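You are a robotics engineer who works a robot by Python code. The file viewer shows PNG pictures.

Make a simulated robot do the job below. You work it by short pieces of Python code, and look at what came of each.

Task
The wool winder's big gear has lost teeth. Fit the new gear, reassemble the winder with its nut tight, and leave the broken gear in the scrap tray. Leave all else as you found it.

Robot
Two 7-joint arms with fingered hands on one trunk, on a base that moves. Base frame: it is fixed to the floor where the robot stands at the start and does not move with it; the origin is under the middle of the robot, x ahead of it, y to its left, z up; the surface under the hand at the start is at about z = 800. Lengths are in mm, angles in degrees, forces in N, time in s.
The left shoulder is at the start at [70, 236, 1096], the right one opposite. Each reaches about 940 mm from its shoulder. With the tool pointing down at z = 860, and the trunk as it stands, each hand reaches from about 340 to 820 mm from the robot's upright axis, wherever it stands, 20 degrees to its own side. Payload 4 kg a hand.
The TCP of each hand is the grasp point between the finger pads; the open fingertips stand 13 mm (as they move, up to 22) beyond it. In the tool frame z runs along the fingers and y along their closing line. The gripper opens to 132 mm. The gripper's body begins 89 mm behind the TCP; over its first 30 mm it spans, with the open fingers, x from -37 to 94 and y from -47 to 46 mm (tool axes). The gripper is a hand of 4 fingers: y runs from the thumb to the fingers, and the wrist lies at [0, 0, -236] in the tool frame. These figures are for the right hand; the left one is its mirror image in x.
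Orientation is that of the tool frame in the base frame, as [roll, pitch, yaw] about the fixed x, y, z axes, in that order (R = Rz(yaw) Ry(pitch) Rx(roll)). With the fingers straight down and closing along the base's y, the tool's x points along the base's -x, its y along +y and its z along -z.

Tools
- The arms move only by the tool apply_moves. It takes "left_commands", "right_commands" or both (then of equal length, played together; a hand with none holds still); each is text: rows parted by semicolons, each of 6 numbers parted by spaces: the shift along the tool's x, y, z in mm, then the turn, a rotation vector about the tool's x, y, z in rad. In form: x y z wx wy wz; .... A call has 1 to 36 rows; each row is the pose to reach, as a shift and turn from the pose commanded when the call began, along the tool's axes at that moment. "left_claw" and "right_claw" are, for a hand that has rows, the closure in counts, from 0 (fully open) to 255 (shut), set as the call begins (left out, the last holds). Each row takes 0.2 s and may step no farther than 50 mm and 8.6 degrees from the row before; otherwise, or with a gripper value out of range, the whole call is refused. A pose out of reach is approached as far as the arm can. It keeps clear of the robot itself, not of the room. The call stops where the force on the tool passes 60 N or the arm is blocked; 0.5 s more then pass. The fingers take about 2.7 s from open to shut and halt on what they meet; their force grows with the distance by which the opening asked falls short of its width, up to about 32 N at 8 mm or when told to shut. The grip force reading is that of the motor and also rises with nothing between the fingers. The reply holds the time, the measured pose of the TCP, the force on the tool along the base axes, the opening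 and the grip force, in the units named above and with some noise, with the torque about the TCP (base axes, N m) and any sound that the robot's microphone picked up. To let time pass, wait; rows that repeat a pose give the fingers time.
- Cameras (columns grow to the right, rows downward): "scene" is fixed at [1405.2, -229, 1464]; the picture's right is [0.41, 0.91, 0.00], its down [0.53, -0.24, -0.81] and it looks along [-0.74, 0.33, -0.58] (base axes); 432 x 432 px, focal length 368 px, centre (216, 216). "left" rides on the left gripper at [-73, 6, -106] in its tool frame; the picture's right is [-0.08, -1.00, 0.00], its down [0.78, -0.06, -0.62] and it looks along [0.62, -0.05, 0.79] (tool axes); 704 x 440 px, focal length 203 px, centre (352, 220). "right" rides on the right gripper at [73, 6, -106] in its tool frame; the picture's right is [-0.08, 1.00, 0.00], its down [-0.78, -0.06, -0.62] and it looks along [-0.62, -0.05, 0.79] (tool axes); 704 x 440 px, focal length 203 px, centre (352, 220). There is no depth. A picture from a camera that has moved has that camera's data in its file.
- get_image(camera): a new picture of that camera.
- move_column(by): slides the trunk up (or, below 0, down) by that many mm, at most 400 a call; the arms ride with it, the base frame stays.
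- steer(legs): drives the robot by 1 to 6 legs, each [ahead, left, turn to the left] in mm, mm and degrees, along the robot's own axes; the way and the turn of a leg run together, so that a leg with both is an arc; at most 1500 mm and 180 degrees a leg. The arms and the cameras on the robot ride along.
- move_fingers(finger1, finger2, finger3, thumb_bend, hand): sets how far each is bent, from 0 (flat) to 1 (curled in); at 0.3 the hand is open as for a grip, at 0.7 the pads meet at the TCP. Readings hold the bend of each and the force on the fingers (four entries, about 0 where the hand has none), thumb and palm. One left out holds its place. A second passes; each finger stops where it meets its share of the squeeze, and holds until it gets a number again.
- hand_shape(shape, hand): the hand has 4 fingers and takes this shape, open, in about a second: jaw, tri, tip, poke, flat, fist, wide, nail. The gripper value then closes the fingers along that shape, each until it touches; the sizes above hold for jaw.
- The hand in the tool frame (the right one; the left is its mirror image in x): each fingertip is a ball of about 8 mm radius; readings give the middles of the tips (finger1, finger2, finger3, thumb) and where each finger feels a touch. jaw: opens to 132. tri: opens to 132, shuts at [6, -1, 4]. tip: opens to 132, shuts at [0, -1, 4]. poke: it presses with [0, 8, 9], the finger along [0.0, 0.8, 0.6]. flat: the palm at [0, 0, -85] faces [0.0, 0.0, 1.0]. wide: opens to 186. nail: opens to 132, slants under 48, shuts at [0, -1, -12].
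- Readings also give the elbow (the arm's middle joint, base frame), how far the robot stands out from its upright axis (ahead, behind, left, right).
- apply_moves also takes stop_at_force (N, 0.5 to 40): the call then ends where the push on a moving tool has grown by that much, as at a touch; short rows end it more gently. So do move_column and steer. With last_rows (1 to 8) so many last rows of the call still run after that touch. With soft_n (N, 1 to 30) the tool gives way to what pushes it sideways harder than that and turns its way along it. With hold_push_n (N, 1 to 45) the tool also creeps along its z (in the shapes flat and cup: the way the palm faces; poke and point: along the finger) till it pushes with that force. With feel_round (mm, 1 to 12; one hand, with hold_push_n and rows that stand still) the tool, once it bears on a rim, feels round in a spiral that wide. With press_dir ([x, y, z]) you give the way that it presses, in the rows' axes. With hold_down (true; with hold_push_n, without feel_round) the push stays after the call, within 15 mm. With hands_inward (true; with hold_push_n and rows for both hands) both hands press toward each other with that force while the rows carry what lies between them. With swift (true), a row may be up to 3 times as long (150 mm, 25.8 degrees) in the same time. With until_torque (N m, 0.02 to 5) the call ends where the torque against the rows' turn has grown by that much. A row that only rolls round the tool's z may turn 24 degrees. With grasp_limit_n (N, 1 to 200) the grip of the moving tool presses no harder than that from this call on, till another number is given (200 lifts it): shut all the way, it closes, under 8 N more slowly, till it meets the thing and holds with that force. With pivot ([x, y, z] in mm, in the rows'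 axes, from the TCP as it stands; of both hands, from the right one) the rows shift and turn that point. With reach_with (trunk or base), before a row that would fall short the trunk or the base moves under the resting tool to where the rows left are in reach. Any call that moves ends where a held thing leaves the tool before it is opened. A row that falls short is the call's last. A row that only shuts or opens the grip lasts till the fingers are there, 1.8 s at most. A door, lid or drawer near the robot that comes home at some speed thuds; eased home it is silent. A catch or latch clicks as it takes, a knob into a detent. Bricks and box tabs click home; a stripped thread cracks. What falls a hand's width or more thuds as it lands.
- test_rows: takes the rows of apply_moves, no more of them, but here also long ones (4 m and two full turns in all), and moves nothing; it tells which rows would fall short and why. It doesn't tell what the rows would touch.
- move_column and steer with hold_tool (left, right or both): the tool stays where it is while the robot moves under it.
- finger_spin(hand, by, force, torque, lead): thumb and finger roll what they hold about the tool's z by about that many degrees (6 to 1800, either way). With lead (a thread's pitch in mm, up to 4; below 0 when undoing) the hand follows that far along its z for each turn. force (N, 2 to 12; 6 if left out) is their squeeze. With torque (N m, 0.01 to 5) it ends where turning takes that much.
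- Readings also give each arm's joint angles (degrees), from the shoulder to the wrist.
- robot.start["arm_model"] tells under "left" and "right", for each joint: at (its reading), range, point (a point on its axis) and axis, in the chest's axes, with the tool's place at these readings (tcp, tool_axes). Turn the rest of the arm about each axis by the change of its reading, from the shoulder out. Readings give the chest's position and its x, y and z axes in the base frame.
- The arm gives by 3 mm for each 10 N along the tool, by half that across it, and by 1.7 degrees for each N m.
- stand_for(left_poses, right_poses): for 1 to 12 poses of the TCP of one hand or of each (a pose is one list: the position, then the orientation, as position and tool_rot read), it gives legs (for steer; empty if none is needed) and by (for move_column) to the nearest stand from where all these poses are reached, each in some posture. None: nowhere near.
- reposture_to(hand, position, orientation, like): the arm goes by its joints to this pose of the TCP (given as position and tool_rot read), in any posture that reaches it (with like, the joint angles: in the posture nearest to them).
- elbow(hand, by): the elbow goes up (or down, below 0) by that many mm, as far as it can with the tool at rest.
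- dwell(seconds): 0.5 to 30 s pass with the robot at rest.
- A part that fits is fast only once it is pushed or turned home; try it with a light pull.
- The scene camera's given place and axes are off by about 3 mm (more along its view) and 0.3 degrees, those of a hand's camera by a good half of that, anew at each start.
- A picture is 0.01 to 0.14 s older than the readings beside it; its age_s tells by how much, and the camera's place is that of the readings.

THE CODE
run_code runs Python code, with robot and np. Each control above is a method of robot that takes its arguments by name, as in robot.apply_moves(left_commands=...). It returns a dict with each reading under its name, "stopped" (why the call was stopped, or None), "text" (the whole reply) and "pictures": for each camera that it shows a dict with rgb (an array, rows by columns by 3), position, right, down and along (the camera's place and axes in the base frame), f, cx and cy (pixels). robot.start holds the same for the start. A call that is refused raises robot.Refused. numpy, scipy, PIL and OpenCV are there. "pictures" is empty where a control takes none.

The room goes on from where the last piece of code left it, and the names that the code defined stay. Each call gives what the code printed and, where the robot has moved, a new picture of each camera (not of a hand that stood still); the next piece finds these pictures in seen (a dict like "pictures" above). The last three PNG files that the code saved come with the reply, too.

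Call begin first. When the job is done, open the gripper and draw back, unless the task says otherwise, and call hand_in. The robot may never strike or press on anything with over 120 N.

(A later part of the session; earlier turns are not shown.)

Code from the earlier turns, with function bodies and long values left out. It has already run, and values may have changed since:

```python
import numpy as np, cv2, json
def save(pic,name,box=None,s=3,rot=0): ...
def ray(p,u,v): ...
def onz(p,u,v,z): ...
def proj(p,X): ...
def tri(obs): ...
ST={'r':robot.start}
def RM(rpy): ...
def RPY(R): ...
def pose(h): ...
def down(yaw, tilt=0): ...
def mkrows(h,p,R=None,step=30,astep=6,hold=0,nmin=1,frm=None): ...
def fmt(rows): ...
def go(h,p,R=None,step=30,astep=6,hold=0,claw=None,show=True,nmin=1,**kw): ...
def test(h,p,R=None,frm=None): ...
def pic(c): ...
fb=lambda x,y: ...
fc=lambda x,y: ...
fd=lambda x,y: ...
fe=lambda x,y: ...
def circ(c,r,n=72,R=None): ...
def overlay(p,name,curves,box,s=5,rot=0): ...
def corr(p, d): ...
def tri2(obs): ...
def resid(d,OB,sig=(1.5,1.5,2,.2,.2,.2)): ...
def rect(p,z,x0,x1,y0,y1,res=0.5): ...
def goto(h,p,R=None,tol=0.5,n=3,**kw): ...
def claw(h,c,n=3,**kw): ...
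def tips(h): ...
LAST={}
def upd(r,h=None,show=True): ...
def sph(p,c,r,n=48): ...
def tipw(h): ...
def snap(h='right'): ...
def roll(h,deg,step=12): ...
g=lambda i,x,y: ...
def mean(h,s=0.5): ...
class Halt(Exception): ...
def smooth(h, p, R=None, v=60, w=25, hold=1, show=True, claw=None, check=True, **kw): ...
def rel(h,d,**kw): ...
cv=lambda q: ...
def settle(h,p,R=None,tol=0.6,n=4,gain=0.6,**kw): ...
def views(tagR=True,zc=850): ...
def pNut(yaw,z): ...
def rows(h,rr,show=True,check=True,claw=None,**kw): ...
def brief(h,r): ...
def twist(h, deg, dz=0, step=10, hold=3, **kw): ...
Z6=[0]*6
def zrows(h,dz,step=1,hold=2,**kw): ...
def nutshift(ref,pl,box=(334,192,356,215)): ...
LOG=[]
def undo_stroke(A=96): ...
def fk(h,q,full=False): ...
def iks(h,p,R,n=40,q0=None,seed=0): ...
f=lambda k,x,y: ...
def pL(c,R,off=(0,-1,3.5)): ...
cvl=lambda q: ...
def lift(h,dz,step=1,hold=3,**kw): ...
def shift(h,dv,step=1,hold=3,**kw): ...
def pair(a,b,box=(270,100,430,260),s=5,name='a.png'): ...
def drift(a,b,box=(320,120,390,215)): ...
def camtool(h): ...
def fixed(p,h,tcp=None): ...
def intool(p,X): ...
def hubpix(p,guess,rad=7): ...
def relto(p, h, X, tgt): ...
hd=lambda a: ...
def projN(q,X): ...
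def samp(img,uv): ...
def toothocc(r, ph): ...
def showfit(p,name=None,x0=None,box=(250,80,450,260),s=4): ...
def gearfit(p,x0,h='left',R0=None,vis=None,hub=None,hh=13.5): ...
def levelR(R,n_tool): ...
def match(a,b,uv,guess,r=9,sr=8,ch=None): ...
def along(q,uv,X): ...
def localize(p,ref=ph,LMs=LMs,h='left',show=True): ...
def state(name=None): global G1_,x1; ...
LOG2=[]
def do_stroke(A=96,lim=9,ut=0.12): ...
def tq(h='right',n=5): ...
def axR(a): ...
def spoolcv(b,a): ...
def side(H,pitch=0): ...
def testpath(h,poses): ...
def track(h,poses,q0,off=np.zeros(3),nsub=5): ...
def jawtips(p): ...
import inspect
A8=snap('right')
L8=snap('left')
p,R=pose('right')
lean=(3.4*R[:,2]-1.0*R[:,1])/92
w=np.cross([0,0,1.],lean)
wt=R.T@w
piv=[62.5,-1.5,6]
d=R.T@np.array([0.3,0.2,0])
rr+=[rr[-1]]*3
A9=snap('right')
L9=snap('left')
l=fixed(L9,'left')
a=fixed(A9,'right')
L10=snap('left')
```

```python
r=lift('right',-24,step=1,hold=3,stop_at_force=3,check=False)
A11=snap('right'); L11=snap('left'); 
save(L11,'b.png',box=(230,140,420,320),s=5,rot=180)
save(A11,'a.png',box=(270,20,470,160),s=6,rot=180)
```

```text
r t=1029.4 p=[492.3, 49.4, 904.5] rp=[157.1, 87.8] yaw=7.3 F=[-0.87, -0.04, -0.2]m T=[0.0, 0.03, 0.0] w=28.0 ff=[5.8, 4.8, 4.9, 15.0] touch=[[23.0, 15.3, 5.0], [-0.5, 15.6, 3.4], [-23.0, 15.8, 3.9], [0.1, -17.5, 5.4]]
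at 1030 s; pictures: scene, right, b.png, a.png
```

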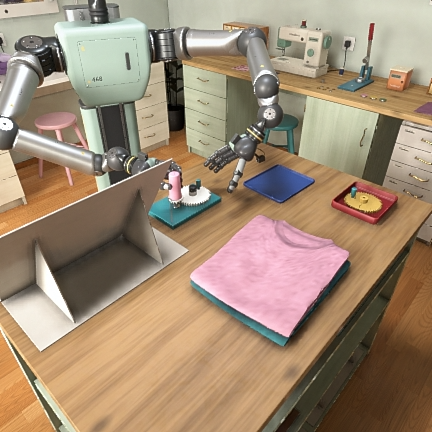

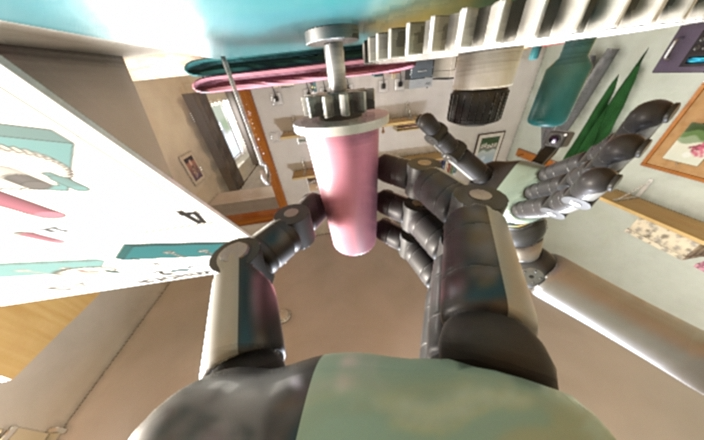

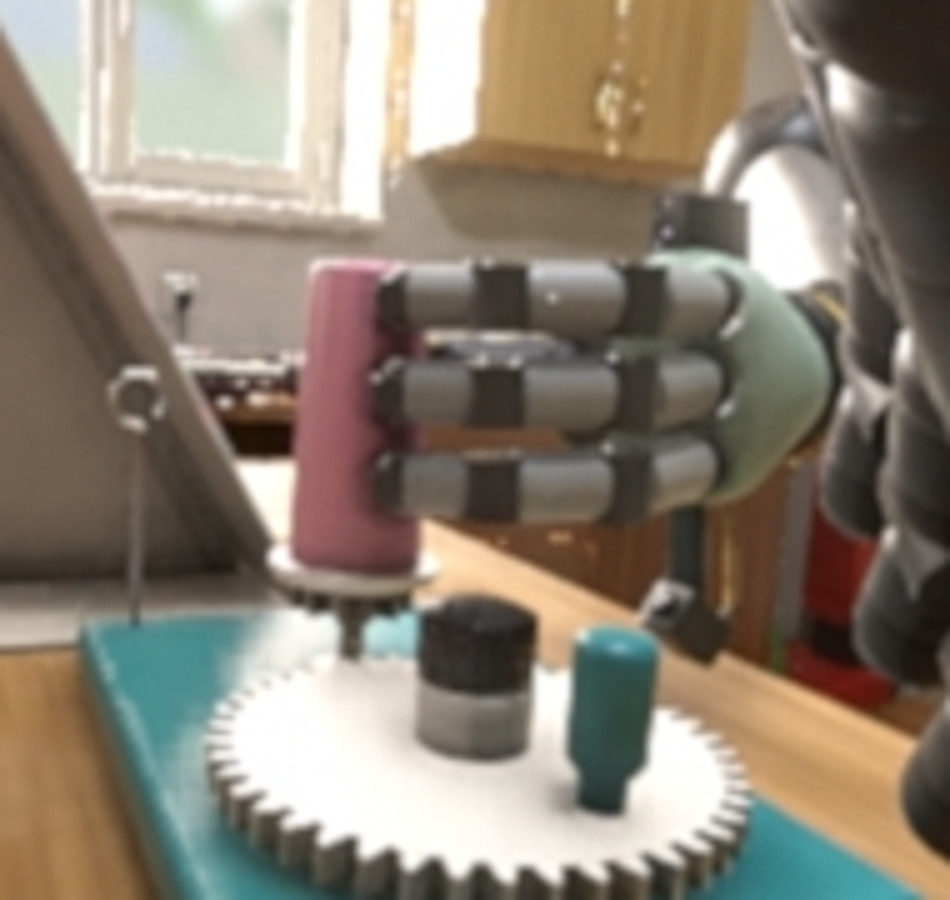

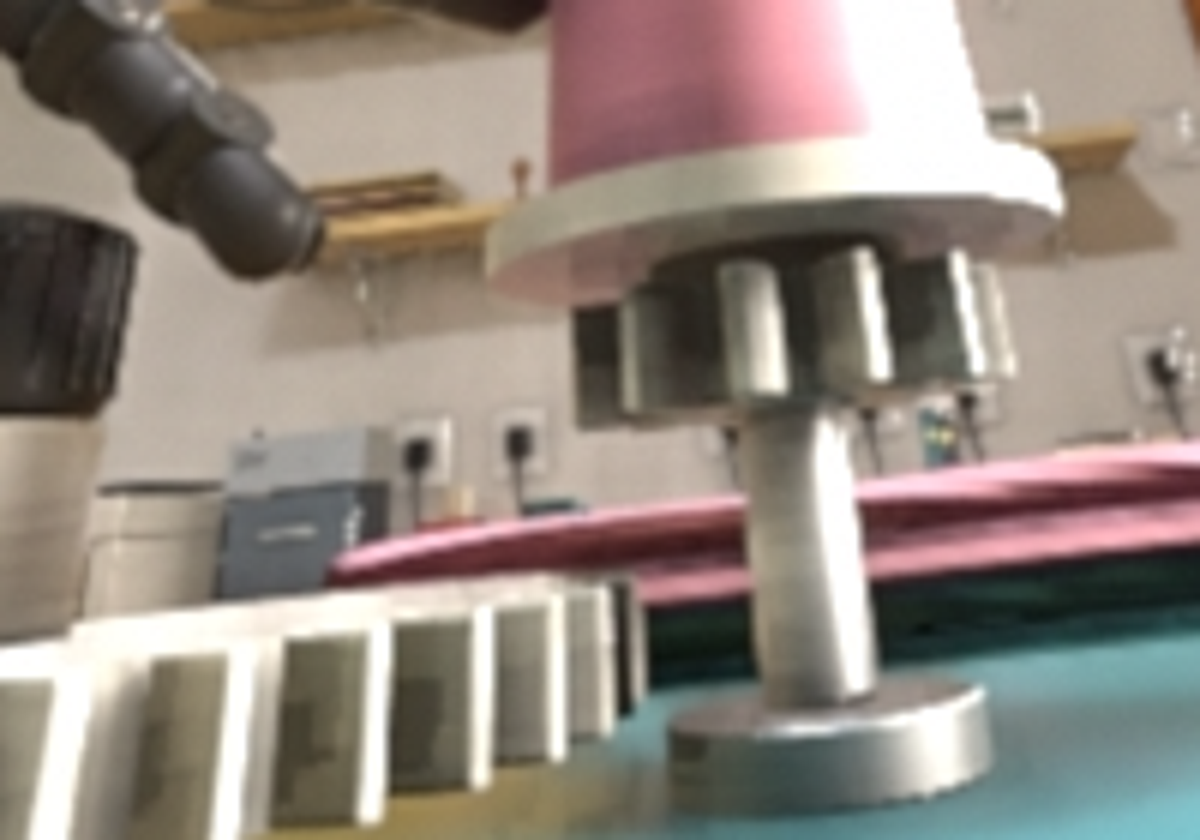

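```python
a=fixed(A11,'right'); l=fixed(L11,'left')
print('cam',a['position'].round(1))
o,d=ray(l,278,187.4); t=((a['position'][:2]-o[:2])@d[:2])/(d[:2]@d[:2]); print('camera lowest point',(o+t*d).round(1))
save(A11,'a.png',box=(290,0,610,130),s=5,rot=180)
def px(X,Y): return 470-X/6,160-Y/6
def cyl(p,u,v,c,r):
    o,d=ray(p,u,v); f=o[:2]-c; A=d[:2]@d[:2]; B=2*f@d[:2]; C=f@f-r*r; D=B*B-4*A*C
    if D<0: return None
    t=(-B-np.sqrt(D))/(2*A); X=o+t*d; return round(np.degrees(np.arctan2(*(X[:2]-c)[::-1]))%360,1),round(X[2],1)
G=np.array([469.5,115.3]); PS=np.array([496.3,50.1])
print('line of centres from gear',np.degrees(np.arctan2(*(PS-G)[::-1]))%360, np.linalg.norm(PS-G))
for X,Y in [(62,720),(236,700),(377,690),(483,680),(556,660),(604,650),(636,640)]:
    print(X,cyl(a,*px(X,Y),G,57.5))
for X,Y in [(632,370),(755,340),(872,320),(966,320),(1002,330)]:
    print('pinion',X,cyl(a,*px(X,Y),PS,17.3))
print('post px',proj(a,[496.3,50.1,832]),px(815,600),'hub',proj(a,[469.5,115.3,840]))
```

```text
cam [394.9   0.3 835.1]
camera lowest point [378.7   6.4 817.2]
line of centres from gear 292.34476729132024 70.49312023169352
62 (np.float64(244.0), np.float64(830.6))
236 (np.float64(252.1), np.float64(830.3))
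377 (np.float64(260.2), np.float64(829.7))
483 (np.float64(268.2), np.float64(829.1))
556 (np.float64(275.6), np.float64(829.2))
604 (np.float64(282.7), np.float64(829.0))
636 (np.float64(290.3), np.float64(828.9))
pinion 632 (np.float64(166.1), np.float64(844.4))
pinion 755 (np.float64(199.0), np.float64(845.0))
pinion 872 (np.float64(226.6), np.float64(845.5))
pinion 966 (np.float64(255.5), np.float64(845.4))
pinion 1002 (np.float64(278.3), np.float64(845.0))
post px [334.62  65.81] (334.16666666666663, 60.0) hub [481.34  70.27]
at 1030 s; pictures: a.png
```

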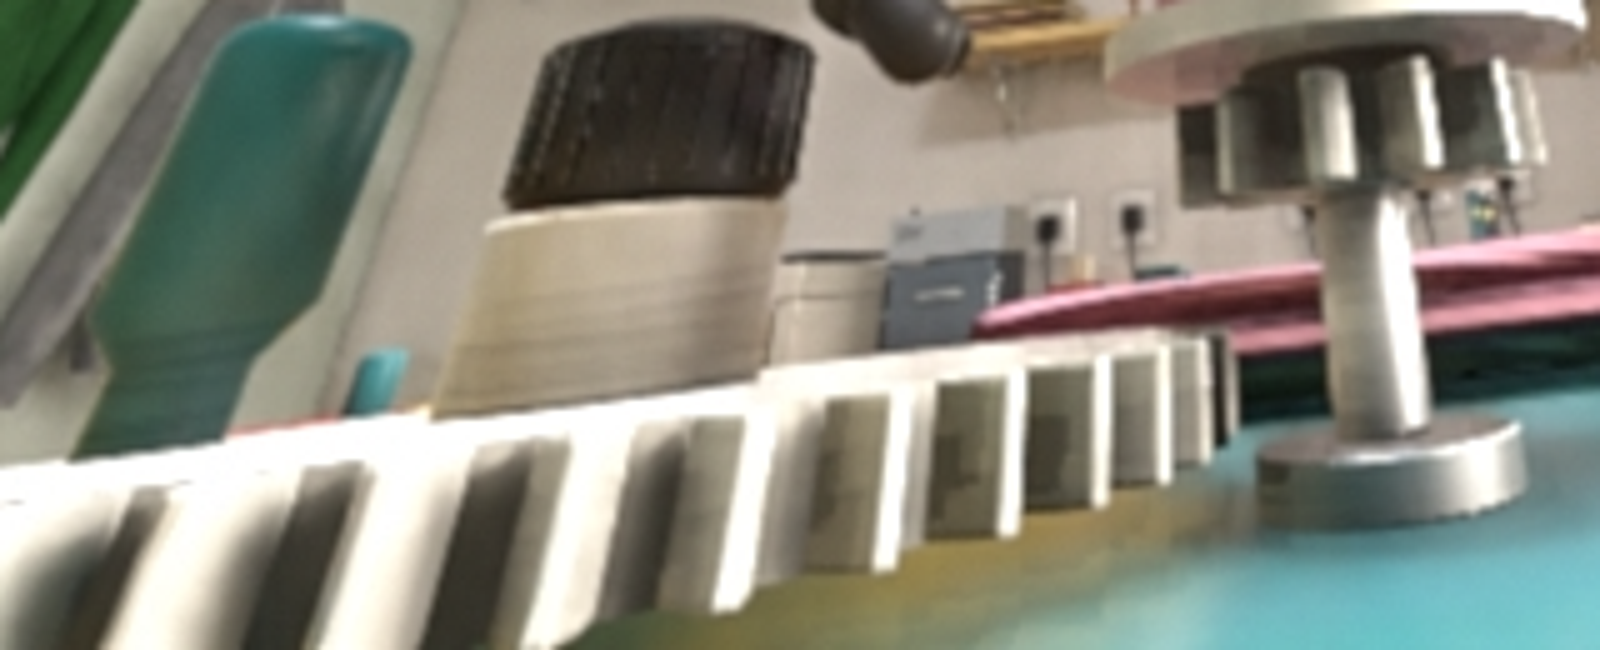

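```python
def spin(deg,dz=0,n=None,hold=2,**kw):
    p,R=pose('right'); wt=R.T@np.array([0,0,np.radians(deg)]); d=R.T@np.array([0,0,dz])
    n=n or max(2,int(np.ceil(abs(deg)/1.0)))
    rr=[np.r_[d*k/n,wt*k/n] for k in range(1,n+1)]; rr+=[rr[-1]]*hold
    return rows('right',rr,pivot=[62.5,-1.5,6],**kw)
r=spin(-9,dz=-4,stop_at_force=4,check=False)
A12=snap('right')
save(A12,'a.png',box=(270,20,470,160),s=6,rot=180)
a=fixed(A12,'right')
```

```text
r t=1033.5 p=[491.0, 49.2, 900.5] rp=[160.0, 87.8] yaw=0.9 F=[-0.3, -0.01, -0.45]m T=[0.12, 0.06, -0.03] w=28.0 ff=[6.4, 5.6, 4.6, 14.8] touch=[[23.4, 15.8, 4.8], [-0.5, 15.9, 3.4], [-22.7, 14.3, 4.0], [0.3, -17.6, 5.7]]
at 1034 s; pictures: scene, right, a.png
```

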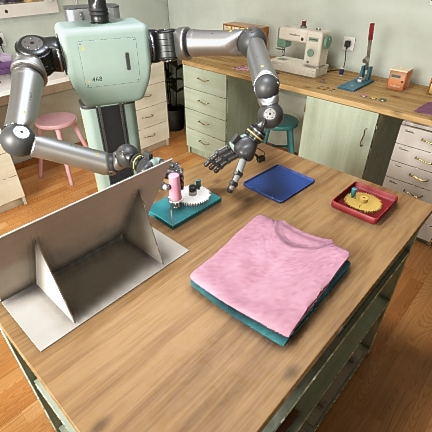

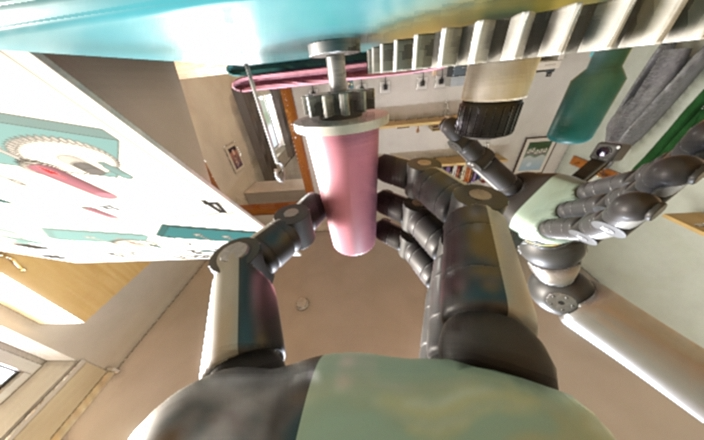

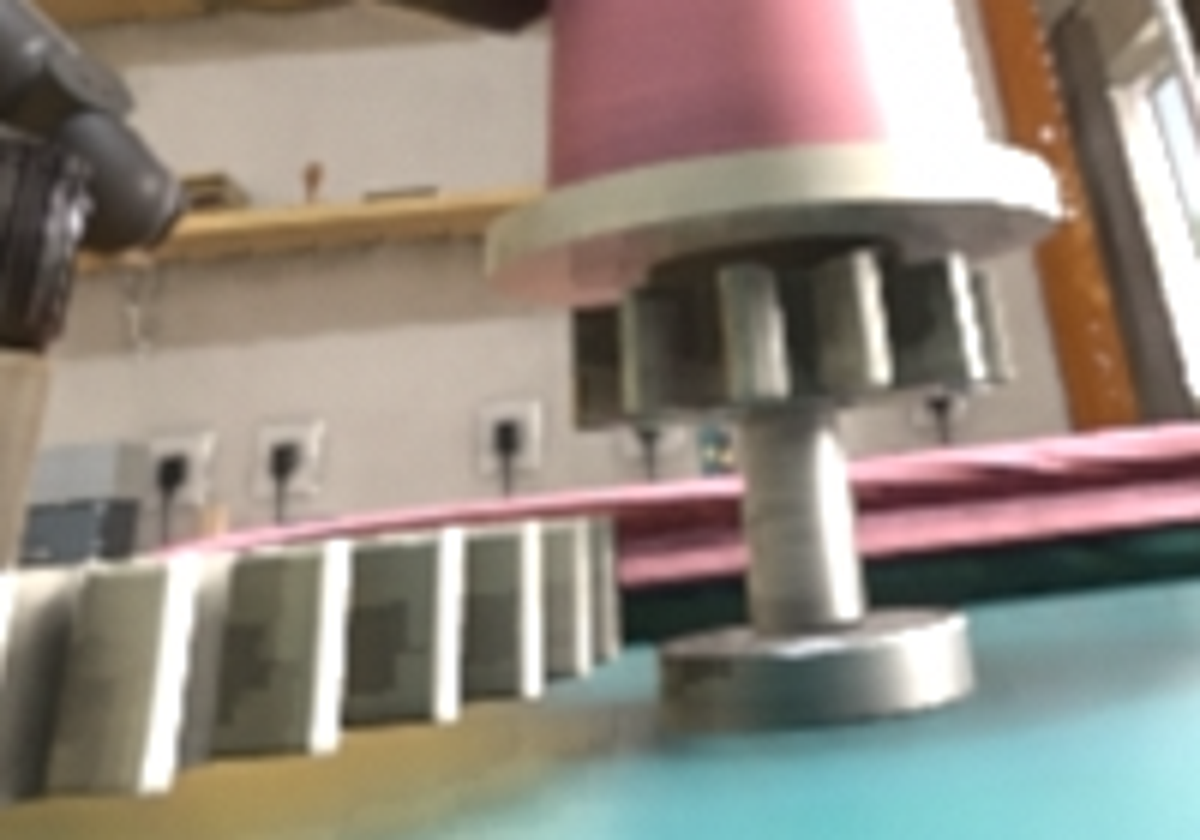

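```python
p,R=pose('right'); wt=R.T@np.radians([0.3,0.15,0]); d=R.T@np.array([0,0,-9.0])
n=18; rr=[np.r_[d*k/n,wt*min(1,k/4)] for k in range(1,n+1)]; rr+=[rr[-1]]*3
r=rows('right',rr,pivot=[45,-1.5,6],stop_at_force=3,check=False)
A13=snap('right'); L13=snap('left'); brief('right',LAST)
save(A13,'a.png',box=(270,20,470,160),s=6,rot=180)
save(L13,'b.png',box=(230,140,420,320),s=5,rot=180)
```

```text
r t=1038.3 p=[492.0, 48.9, 890.8] rp=[152.6, 87.5] yaw=353.4 F=[-1.24, 2.87, 1.19]m T=[0.04, 0.08, 0.04] w=28.0 ff=[6.3, 6.0, 4.6, 13.6] touch=[[23.6, 15.5, 5.1], [-0.2, 16.2, 3.2], [-22.9, 14.3, 4.5], [-0.5, -18.0, 4.7]]  
r t=1039.3 p=[492.0, 48.9, 890.8] rp=[152.8, 87.6] yaw=353.7 F=[-1.57, 2.63, 0.62]m T=[0.06, 0.07, -0.05] w=28.0 ff=[6.3, 6.1, 4.6, 13.9] touch=[[22.9, 15.8, 5.5], [0.3, 16.4, 4.3], [-22.7, 15.0, 4.0], [-0.1, -17.8, 4.9]]
at 1039 s; pictures: scene, right, a.png, b.png
```

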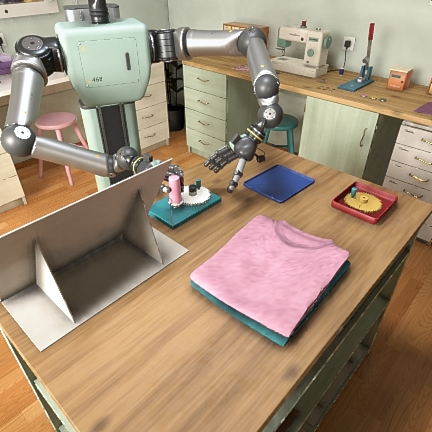

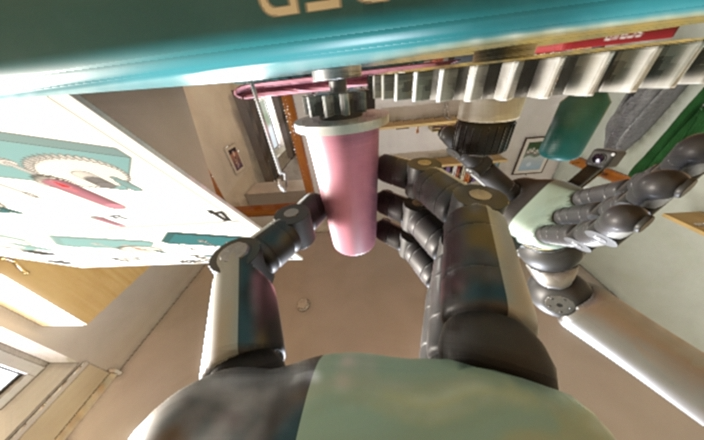

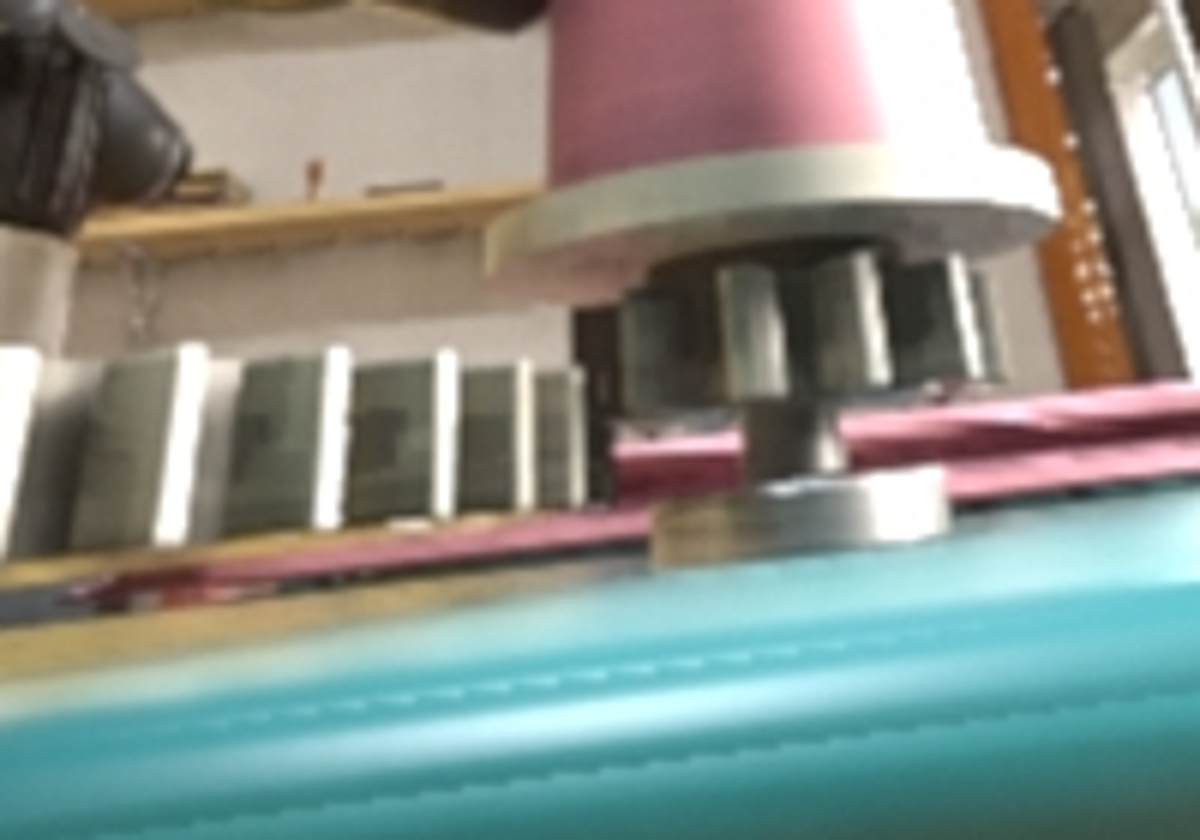

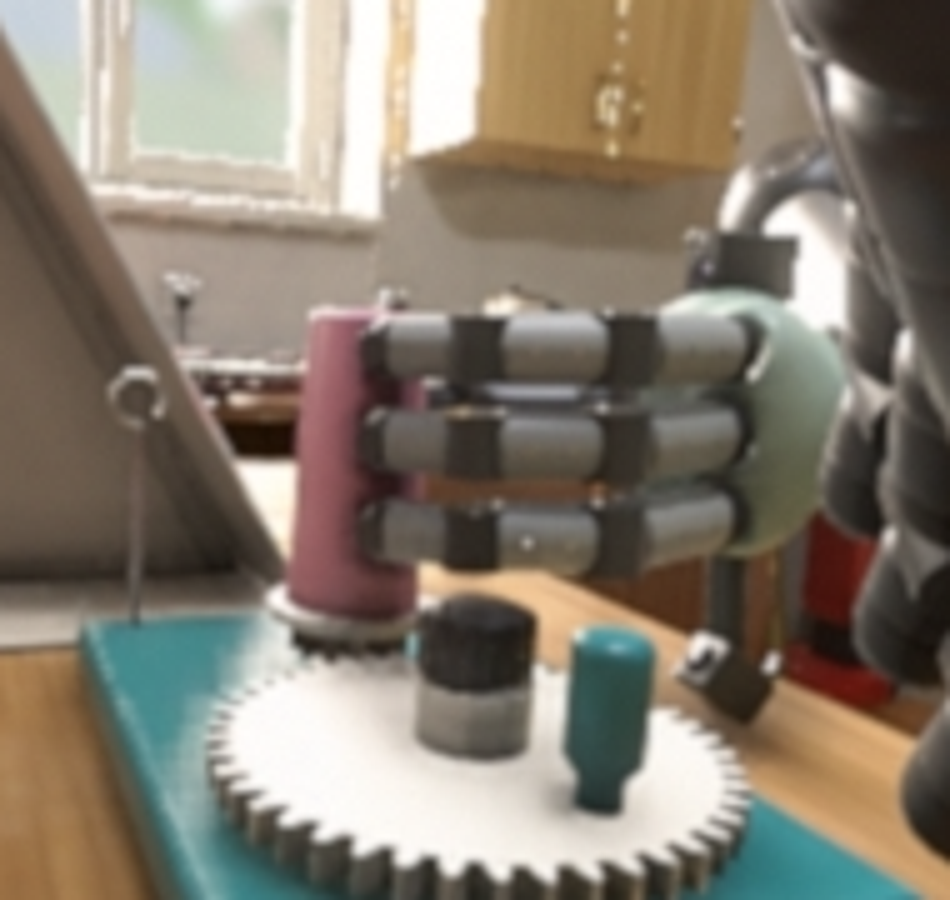

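```python
r=rows('right',[Z6]*8,claw=165,check=False)
A14=snap('right'); L14=snap('left'); brief('right',LAST)
save(A14,'a.png',box=(270,20,470,160),s=6,rot=180)
save(L14,'b.png',box=(230,140,420,320),s=5,rot=180)
```

```text
r t=1042.1 p=[491.7, 47.9, 891.3] rp=[155.1, 87.7] yaw=356.2 F=[-0.38, 0.5, 0.67]m T=[-0.01, 0.06, 0.06] w=47.3 ff=[0.0, 0.1, 0.0, 0.1] touch=[]  
r t=1043.2 p=[491.7, 48.0, 891.3] rp=[155.6, 87.5] yaw=356.5 F=[-0.06, -0.05, -0.03]m T=[-0.02, 0.04, 0.03] w=47.3 ff=[0.1, 0.0, 0.1, 0.0] touch=[]
at 1043 s; pictures: scene, right, a.png, b.png
```

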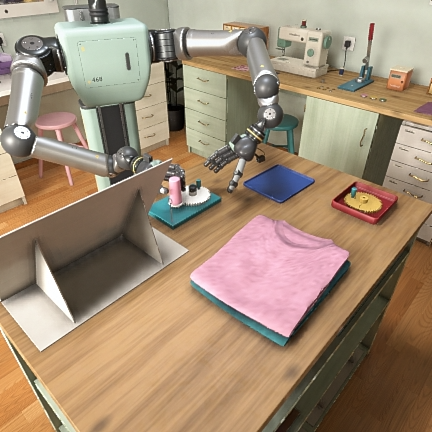

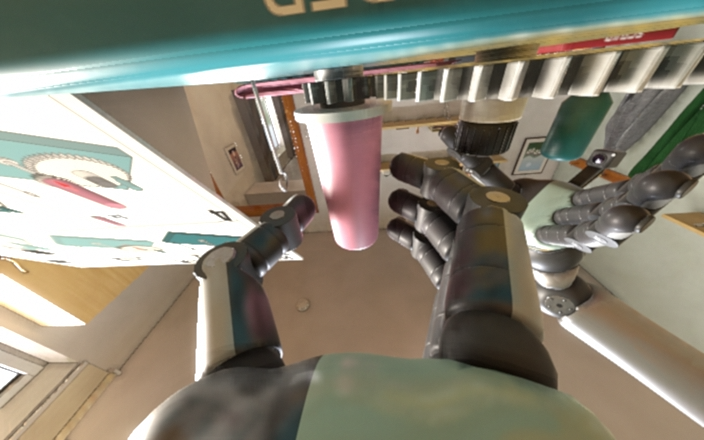

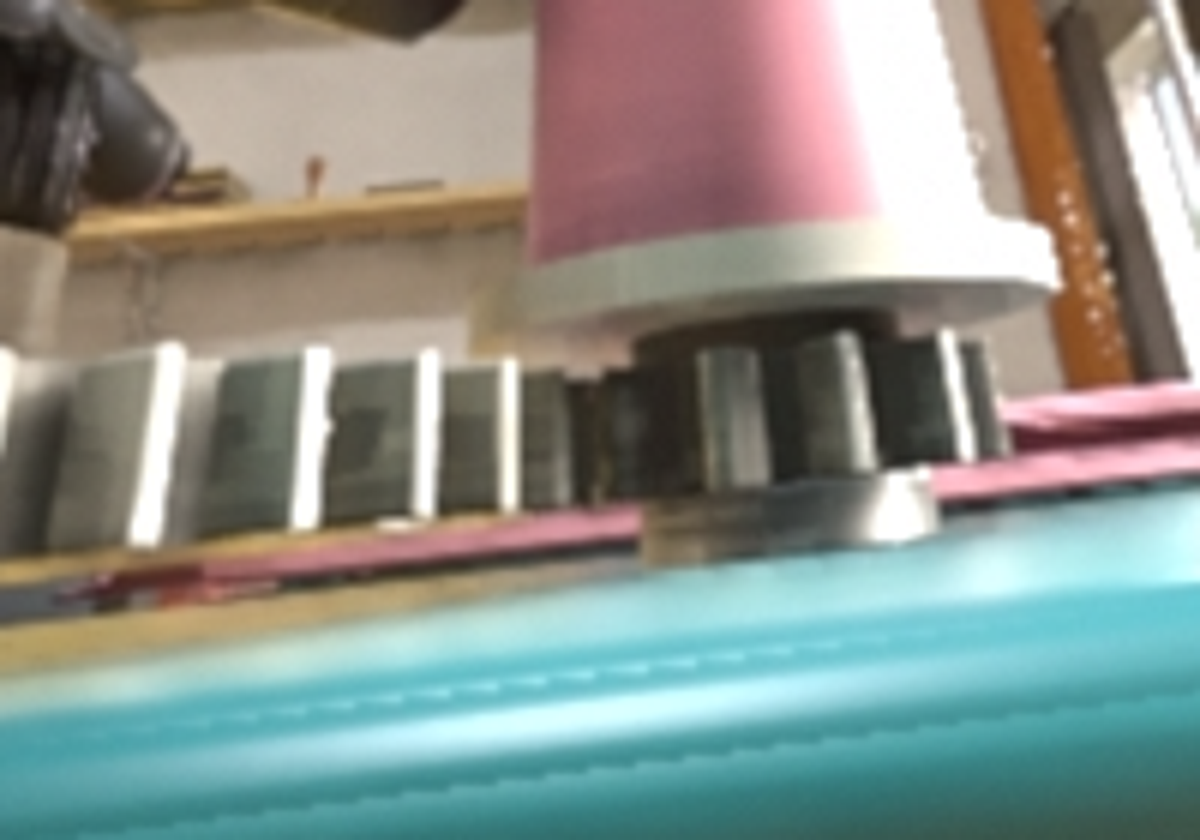

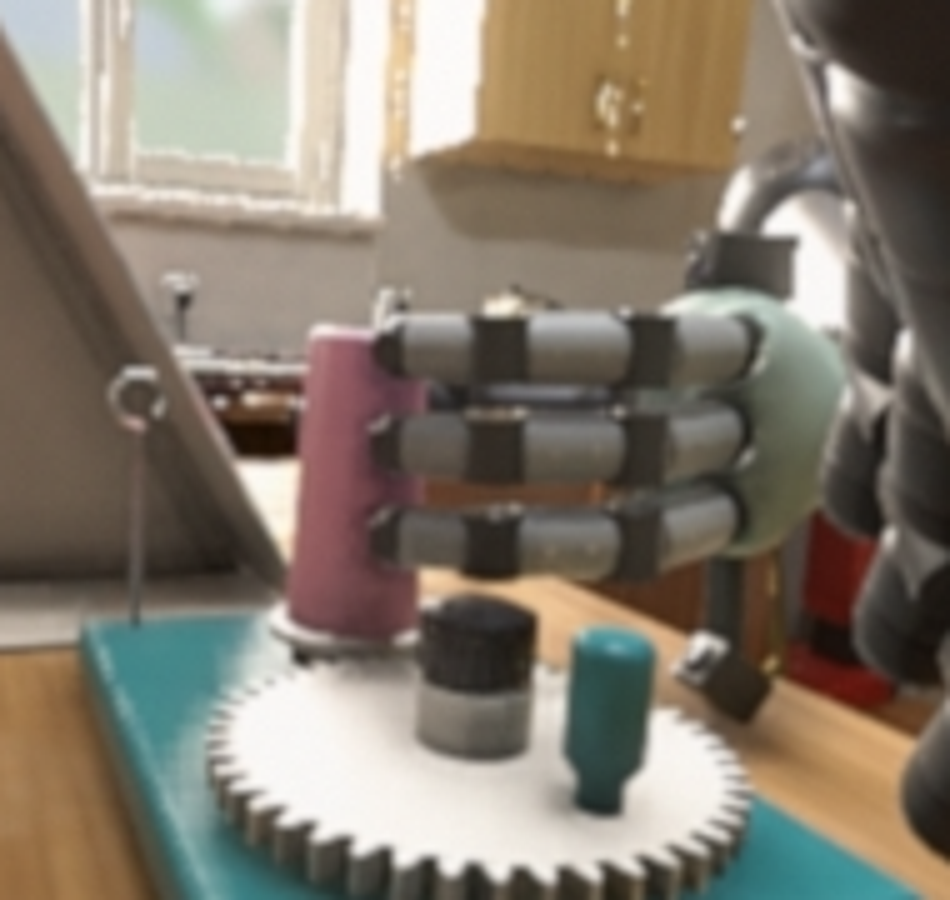

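```python
r=lift('right',14,step=2,hold=1,stop_at_force=3,claw=150)
p,R=pose('right'); h=R[:,2].copy(); h[2]=0; h/=np.linalg.norm(h)
r=shift('right',-45*h,step=3,hold=2,stop_at_force=3)
A15=snap('right'); L15=snap('left'); brief('right',LAST)
save(A15,'a.png',box=(270,20,550,200),s=5,rot=180)
save(L15,'b.png',box=(230,140,420,320),s=5,rot=180)
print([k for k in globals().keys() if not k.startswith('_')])
```

```text
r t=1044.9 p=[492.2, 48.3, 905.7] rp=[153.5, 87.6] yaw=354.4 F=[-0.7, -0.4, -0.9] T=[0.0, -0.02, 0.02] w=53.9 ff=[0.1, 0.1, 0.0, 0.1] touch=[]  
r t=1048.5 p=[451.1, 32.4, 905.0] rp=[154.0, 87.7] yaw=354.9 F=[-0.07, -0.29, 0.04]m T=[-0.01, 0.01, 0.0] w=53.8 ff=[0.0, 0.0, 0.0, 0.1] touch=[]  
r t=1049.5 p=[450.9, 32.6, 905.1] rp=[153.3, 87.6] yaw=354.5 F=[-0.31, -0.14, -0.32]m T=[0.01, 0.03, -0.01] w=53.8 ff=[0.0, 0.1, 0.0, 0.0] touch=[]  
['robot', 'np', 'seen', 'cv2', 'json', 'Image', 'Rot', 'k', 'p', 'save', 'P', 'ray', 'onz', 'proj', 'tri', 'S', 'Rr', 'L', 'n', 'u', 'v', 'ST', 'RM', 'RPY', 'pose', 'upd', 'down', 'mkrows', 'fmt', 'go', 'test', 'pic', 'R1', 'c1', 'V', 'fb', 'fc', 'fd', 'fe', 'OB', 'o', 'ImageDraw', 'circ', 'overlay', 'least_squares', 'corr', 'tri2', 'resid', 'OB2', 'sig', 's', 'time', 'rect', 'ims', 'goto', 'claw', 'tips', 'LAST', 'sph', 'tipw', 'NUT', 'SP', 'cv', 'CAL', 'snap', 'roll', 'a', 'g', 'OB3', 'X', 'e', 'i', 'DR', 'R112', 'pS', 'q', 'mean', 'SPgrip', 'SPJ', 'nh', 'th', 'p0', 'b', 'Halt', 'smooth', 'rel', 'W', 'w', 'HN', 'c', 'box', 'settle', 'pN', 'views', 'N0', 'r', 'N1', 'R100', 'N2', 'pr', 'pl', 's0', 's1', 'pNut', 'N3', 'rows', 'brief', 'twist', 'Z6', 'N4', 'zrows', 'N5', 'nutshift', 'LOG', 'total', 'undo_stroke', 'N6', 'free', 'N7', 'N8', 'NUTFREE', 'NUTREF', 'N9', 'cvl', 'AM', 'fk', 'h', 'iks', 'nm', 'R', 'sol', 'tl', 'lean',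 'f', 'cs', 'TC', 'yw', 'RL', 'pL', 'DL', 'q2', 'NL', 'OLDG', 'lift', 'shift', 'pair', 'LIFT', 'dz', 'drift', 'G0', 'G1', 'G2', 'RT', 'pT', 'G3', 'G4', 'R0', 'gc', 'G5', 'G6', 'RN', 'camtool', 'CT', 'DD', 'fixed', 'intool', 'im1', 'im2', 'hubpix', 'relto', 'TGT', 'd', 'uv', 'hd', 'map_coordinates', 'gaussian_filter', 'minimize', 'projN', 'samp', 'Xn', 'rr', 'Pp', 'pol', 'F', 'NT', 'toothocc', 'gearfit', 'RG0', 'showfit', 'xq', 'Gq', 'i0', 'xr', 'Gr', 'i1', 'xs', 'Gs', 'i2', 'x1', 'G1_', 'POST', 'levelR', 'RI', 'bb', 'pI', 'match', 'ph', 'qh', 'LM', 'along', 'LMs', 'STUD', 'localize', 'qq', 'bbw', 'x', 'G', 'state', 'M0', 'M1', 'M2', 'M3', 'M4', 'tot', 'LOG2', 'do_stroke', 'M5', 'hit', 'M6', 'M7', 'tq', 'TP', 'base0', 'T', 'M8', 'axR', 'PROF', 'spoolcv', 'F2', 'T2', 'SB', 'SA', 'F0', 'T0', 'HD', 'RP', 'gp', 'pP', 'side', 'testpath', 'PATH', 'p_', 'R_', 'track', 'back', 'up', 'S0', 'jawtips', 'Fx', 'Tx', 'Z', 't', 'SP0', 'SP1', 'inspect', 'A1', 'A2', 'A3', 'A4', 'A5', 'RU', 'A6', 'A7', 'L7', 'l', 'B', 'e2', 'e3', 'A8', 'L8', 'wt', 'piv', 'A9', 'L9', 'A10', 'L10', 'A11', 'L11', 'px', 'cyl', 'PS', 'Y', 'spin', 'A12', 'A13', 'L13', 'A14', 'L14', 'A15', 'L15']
at 1050 s; pictures: scene, right, a.png, b.png
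```

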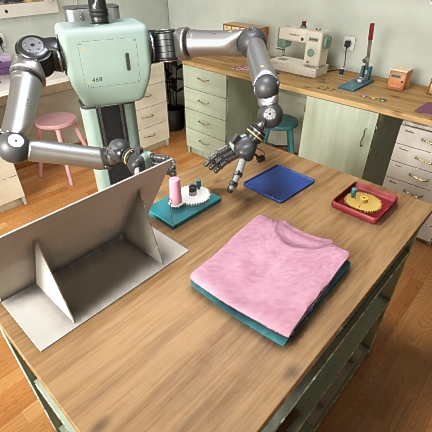

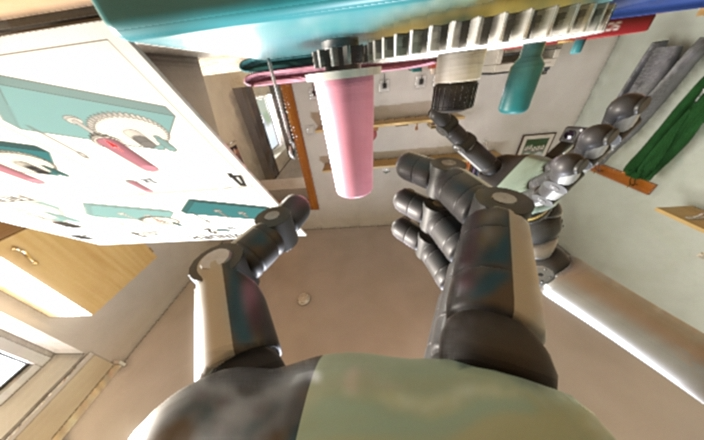

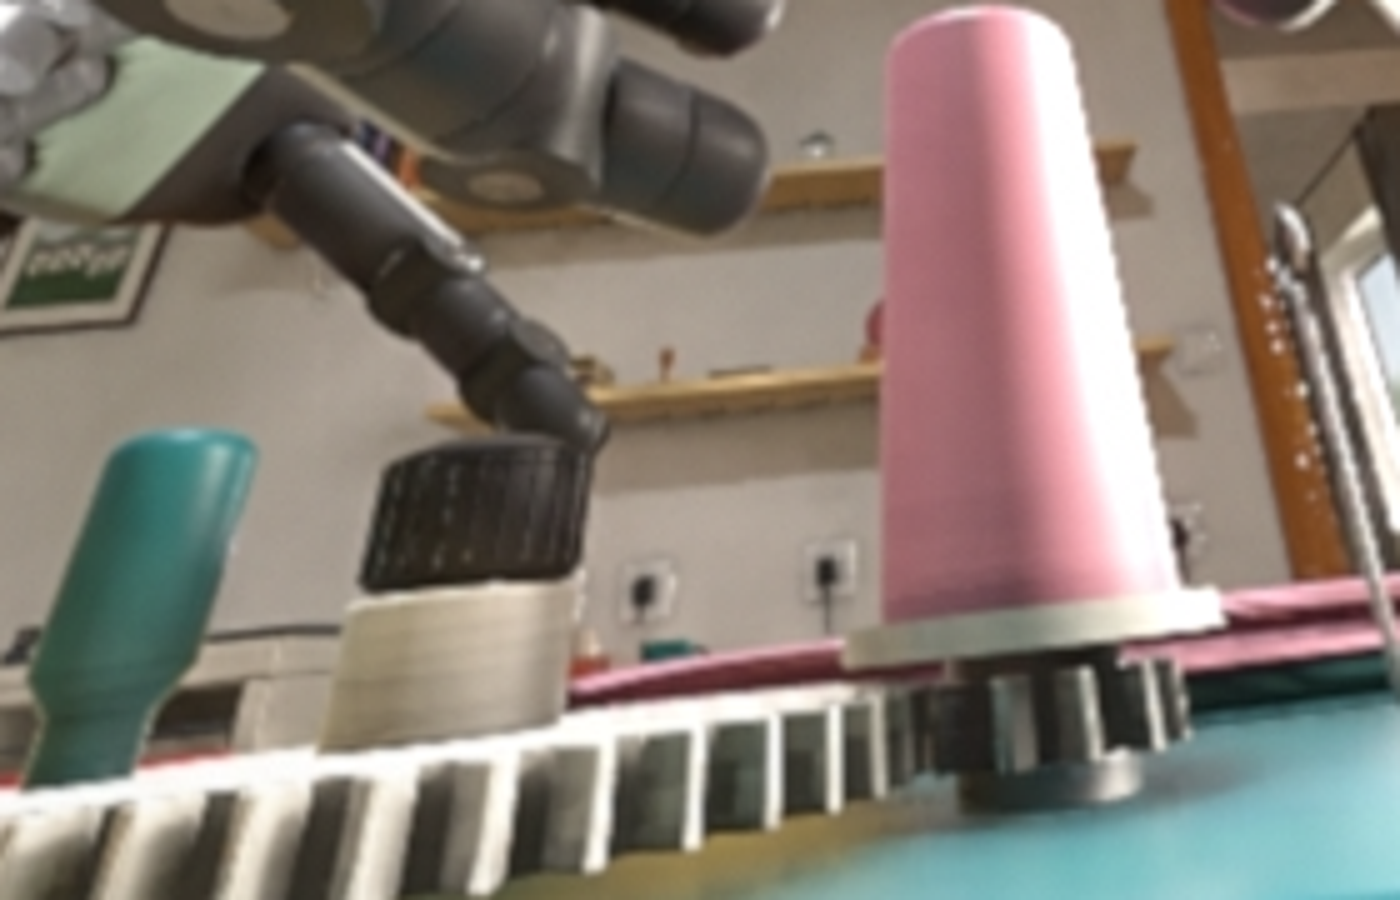

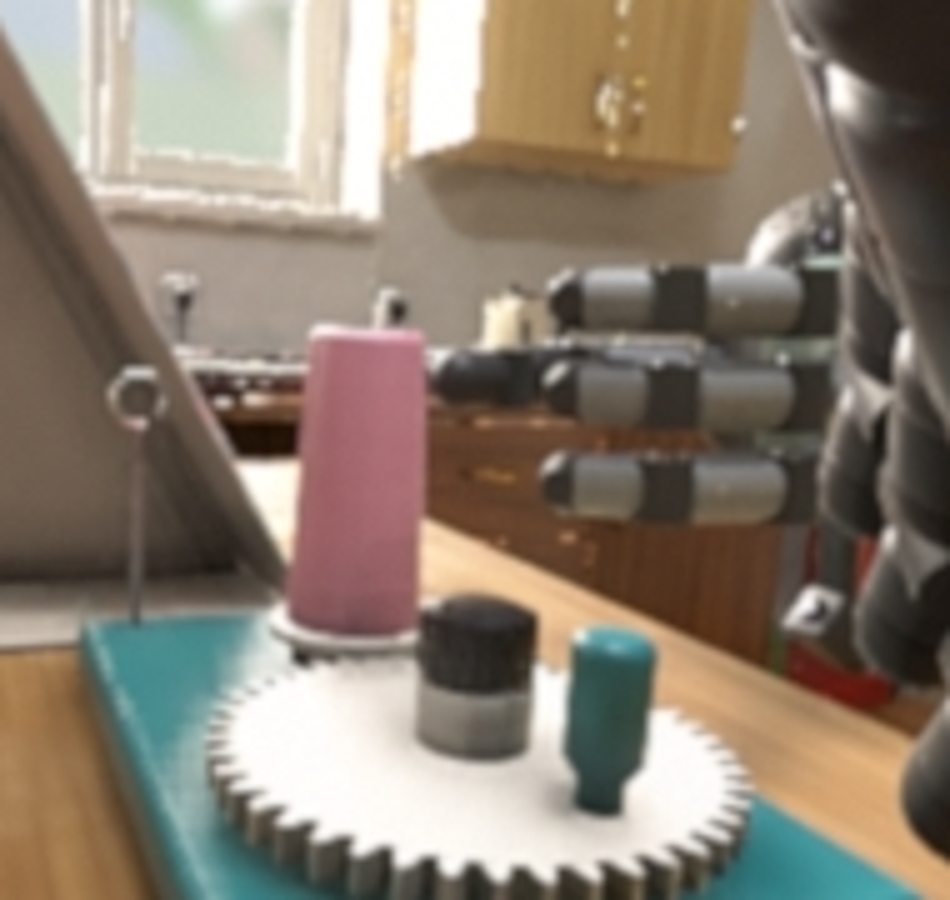

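```python
print('undo log',LOG[:3]); print('tighten log',LOG2[-3:])
a=fixed(A15,'right'); l=fixed(L15,'left')
K,e=tri([(a,550-190/5,200-440/5),(l,420-614/5,320-640/5)]); print('knob top',K.round(1),e)
T_,e=tri([(a,550-980/5,200-25/5),(l,420-366/5,320-332/5)]); print('spool top',T_.round(1),e)
N_,e=tri([(a,550-487/5,200-455/5),(l,420-479/5,320-612/5)]); print('nut top',N_.round(1),e)
pl,Rl=pose('left'); print(ST['r']['left_fingertips'])
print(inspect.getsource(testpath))
```

```text
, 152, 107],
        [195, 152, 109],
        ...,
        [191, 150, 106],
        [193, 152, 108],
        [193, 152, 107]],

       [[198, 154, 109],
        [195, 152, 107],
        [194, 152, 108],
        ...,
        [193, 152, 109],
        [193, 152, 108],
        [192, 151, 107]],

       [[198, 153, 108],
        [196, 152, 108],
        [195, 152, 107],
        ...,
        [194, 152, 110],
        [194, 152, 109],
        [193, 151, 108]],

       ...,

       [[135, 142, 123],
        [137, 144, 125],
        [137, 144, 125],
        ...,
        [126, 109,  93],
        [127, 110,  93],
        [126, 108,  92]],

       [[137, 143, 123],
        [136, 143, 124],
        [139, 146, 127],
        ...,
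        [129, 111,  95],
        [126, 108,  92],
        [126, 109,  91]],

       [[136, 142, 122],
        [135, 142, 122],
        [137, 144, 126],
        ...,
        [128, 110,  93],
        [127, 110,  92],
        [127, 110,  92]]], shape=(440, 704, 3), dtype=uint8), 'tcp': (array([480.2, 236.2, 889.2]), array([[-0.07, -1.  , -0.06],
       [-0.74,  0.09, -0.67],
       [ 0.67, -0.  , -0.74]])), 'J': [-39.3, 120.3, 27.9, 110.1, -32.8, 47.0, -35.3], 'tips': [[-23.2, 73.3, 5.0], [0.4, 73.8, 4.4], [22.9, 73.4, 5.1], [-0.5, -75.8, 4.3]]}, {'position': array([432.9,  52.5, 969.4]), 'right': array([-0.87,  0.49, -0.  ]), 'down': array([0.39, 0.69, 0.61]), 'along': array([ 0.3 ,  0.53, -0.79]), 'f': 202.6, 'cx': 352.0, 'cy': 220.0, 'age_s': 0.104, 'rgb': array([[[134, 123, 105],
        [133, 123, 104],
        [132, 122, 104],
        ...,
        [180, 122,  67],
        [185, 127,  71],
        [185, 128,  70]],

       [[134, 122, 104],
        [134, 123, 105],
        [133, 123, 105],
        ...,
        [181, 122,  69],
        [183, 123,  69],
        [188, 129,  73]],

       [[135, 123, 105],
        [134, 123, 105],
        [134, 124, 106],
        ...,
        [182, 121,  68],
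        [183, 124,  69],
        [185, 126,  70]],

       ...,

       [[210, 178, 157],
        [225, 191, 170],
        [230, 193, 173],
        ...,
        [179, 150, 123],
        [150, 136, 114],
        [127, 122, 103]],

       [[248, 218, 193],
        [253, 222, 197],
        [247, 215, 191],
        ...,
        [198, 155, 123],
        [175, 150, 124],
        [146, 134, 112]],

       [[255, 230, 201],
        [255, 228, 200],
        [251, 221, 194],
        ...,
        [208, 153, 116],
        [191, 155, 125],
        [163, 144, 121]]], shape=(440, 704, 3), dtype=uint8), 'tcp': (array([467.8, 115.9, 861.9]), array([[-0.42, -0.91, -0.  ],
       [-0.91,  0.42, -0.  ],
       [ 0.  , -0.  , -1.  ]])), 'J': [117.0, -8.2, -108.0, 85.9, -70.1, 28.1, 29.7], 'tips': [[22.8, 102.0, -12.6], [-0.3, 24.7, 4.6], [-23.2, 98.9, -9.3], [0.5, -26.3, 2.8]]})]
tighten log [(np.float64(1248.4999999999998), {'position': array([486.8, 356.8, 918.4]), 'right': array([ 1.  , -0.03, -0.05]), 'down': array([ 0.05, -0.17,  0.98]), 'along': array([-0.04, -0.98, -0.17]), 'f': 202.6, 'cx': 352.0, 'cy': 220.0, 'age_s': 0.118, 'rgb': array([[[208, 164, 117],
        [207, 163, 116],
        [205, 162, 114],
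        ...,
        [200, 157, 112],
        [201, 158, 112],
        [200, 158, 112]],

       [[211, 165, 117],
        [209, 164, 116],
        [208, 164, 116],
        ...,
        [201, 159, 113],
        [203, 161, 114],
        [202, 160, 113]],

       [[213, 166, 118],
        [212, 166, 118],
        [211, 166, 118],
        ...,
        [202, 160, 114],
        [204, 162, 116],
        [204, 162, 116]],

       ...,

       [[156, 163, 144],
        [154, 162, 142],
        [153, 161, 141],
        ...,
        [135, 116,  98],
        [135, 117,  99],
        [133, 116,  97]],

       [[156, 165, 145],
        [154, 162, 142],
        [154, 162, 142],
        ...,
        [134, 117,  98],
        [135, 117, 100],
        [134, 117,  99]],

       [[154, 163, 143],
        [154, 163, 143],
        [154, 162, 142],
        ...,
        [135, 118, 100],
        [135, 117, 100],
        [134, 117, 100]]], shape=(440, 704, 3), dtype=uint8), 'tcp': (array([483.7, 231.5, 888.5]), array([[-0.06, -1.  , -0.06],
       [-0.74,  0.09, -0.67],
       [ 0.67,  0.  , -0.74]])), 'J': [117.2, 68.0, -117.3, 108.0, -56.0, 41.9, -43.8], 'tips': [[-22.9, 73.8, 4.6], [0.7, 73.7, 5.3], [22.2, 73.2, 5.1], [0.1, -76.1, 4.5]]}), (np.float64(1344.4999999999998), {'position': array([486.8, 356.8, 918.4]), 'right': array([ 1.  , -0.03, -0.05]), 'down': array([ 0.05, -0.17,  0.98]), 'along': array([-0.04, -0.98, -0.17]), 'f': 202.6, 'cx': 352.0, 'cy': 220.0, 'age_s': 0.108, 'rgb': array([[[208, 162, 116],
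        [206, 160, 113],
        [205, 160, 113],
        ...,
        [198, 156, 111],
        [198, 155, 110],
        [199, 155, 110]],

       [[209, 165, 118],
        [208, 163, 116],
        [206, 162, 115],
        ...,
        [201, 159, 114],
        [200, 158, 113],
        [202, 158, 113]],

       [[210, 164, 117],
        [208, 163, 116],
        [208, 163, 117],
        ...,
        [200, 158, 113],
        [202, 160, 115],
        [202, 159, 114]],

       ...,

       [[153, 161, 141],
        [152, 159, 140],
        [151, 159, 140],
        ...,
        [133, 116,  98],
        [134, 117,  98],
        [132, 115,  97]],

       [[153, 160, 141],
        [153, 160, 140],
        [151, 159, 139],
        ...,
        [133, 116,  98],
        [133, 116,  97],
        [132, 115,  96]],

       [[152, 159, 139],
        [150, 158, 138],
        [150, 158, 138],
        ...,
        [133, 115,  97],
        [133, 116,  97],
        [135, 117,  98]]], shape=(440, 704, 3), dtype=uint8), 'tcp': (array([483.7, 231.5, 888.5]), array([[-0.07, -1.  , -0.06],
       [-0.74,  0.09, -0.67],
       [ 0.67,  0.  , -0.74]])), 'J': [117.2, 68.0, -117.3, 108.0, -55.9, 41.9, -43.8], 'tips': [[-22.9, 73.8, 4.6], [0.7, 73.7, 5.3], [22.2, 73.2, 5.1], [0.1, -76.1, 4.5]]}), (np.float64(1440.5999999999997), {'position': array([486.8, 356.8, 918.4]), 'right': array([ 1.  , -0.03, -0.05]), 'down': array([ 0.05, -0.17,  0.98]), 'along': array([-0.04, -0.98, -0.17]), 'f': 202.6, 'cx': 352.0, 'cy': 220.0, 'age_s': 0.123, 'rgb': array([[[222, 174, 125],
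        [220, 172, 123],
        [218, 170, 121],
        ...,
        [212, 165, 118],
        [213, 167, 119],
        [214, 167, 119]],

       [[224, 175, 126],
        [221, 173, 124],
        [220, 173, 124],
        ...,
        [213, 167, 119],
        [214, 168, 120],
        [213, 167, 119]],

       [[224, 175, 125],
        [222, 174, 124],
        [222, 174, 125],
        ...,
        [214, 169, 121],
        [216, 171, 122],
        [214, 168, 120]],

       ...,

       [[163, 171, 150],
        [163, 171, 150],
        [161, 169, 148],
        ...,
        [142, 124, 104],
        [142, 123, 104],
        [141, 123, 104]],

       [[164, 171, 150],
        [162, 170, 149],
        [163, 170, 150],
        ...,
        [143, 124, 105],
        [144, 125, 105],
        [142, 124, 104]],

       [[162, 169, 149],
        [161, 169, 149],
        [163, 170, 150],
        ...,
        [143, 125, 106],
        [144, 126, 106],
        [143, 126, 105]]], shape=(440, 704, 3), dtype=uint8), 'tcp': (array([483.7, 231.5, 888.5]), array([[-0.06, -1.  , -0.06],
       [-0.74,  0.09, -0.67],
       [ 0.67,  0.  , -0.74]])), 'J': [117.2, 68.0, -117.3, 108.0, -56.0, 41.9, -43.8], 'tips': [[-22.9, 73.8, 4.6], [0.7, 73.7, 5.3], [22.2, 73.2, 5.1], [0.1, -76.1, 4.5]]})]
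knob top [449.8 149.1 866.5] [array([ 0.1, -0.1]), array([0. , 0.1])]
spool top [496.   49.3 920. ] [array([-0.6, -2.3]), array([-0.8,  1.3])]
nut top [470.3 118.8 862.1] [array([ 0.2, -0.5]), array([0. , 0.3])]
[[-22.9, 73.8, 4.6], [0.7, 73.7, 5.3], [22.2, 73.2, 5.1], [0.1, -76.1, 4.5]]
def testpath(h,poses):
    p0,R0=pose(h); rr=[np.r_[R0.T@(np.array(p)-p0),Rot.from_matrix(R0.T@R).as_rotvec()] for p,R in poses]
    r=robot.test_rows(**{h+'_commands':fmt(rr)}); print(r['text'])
at 1050 s; pictures: none, as the robot has not moved
```

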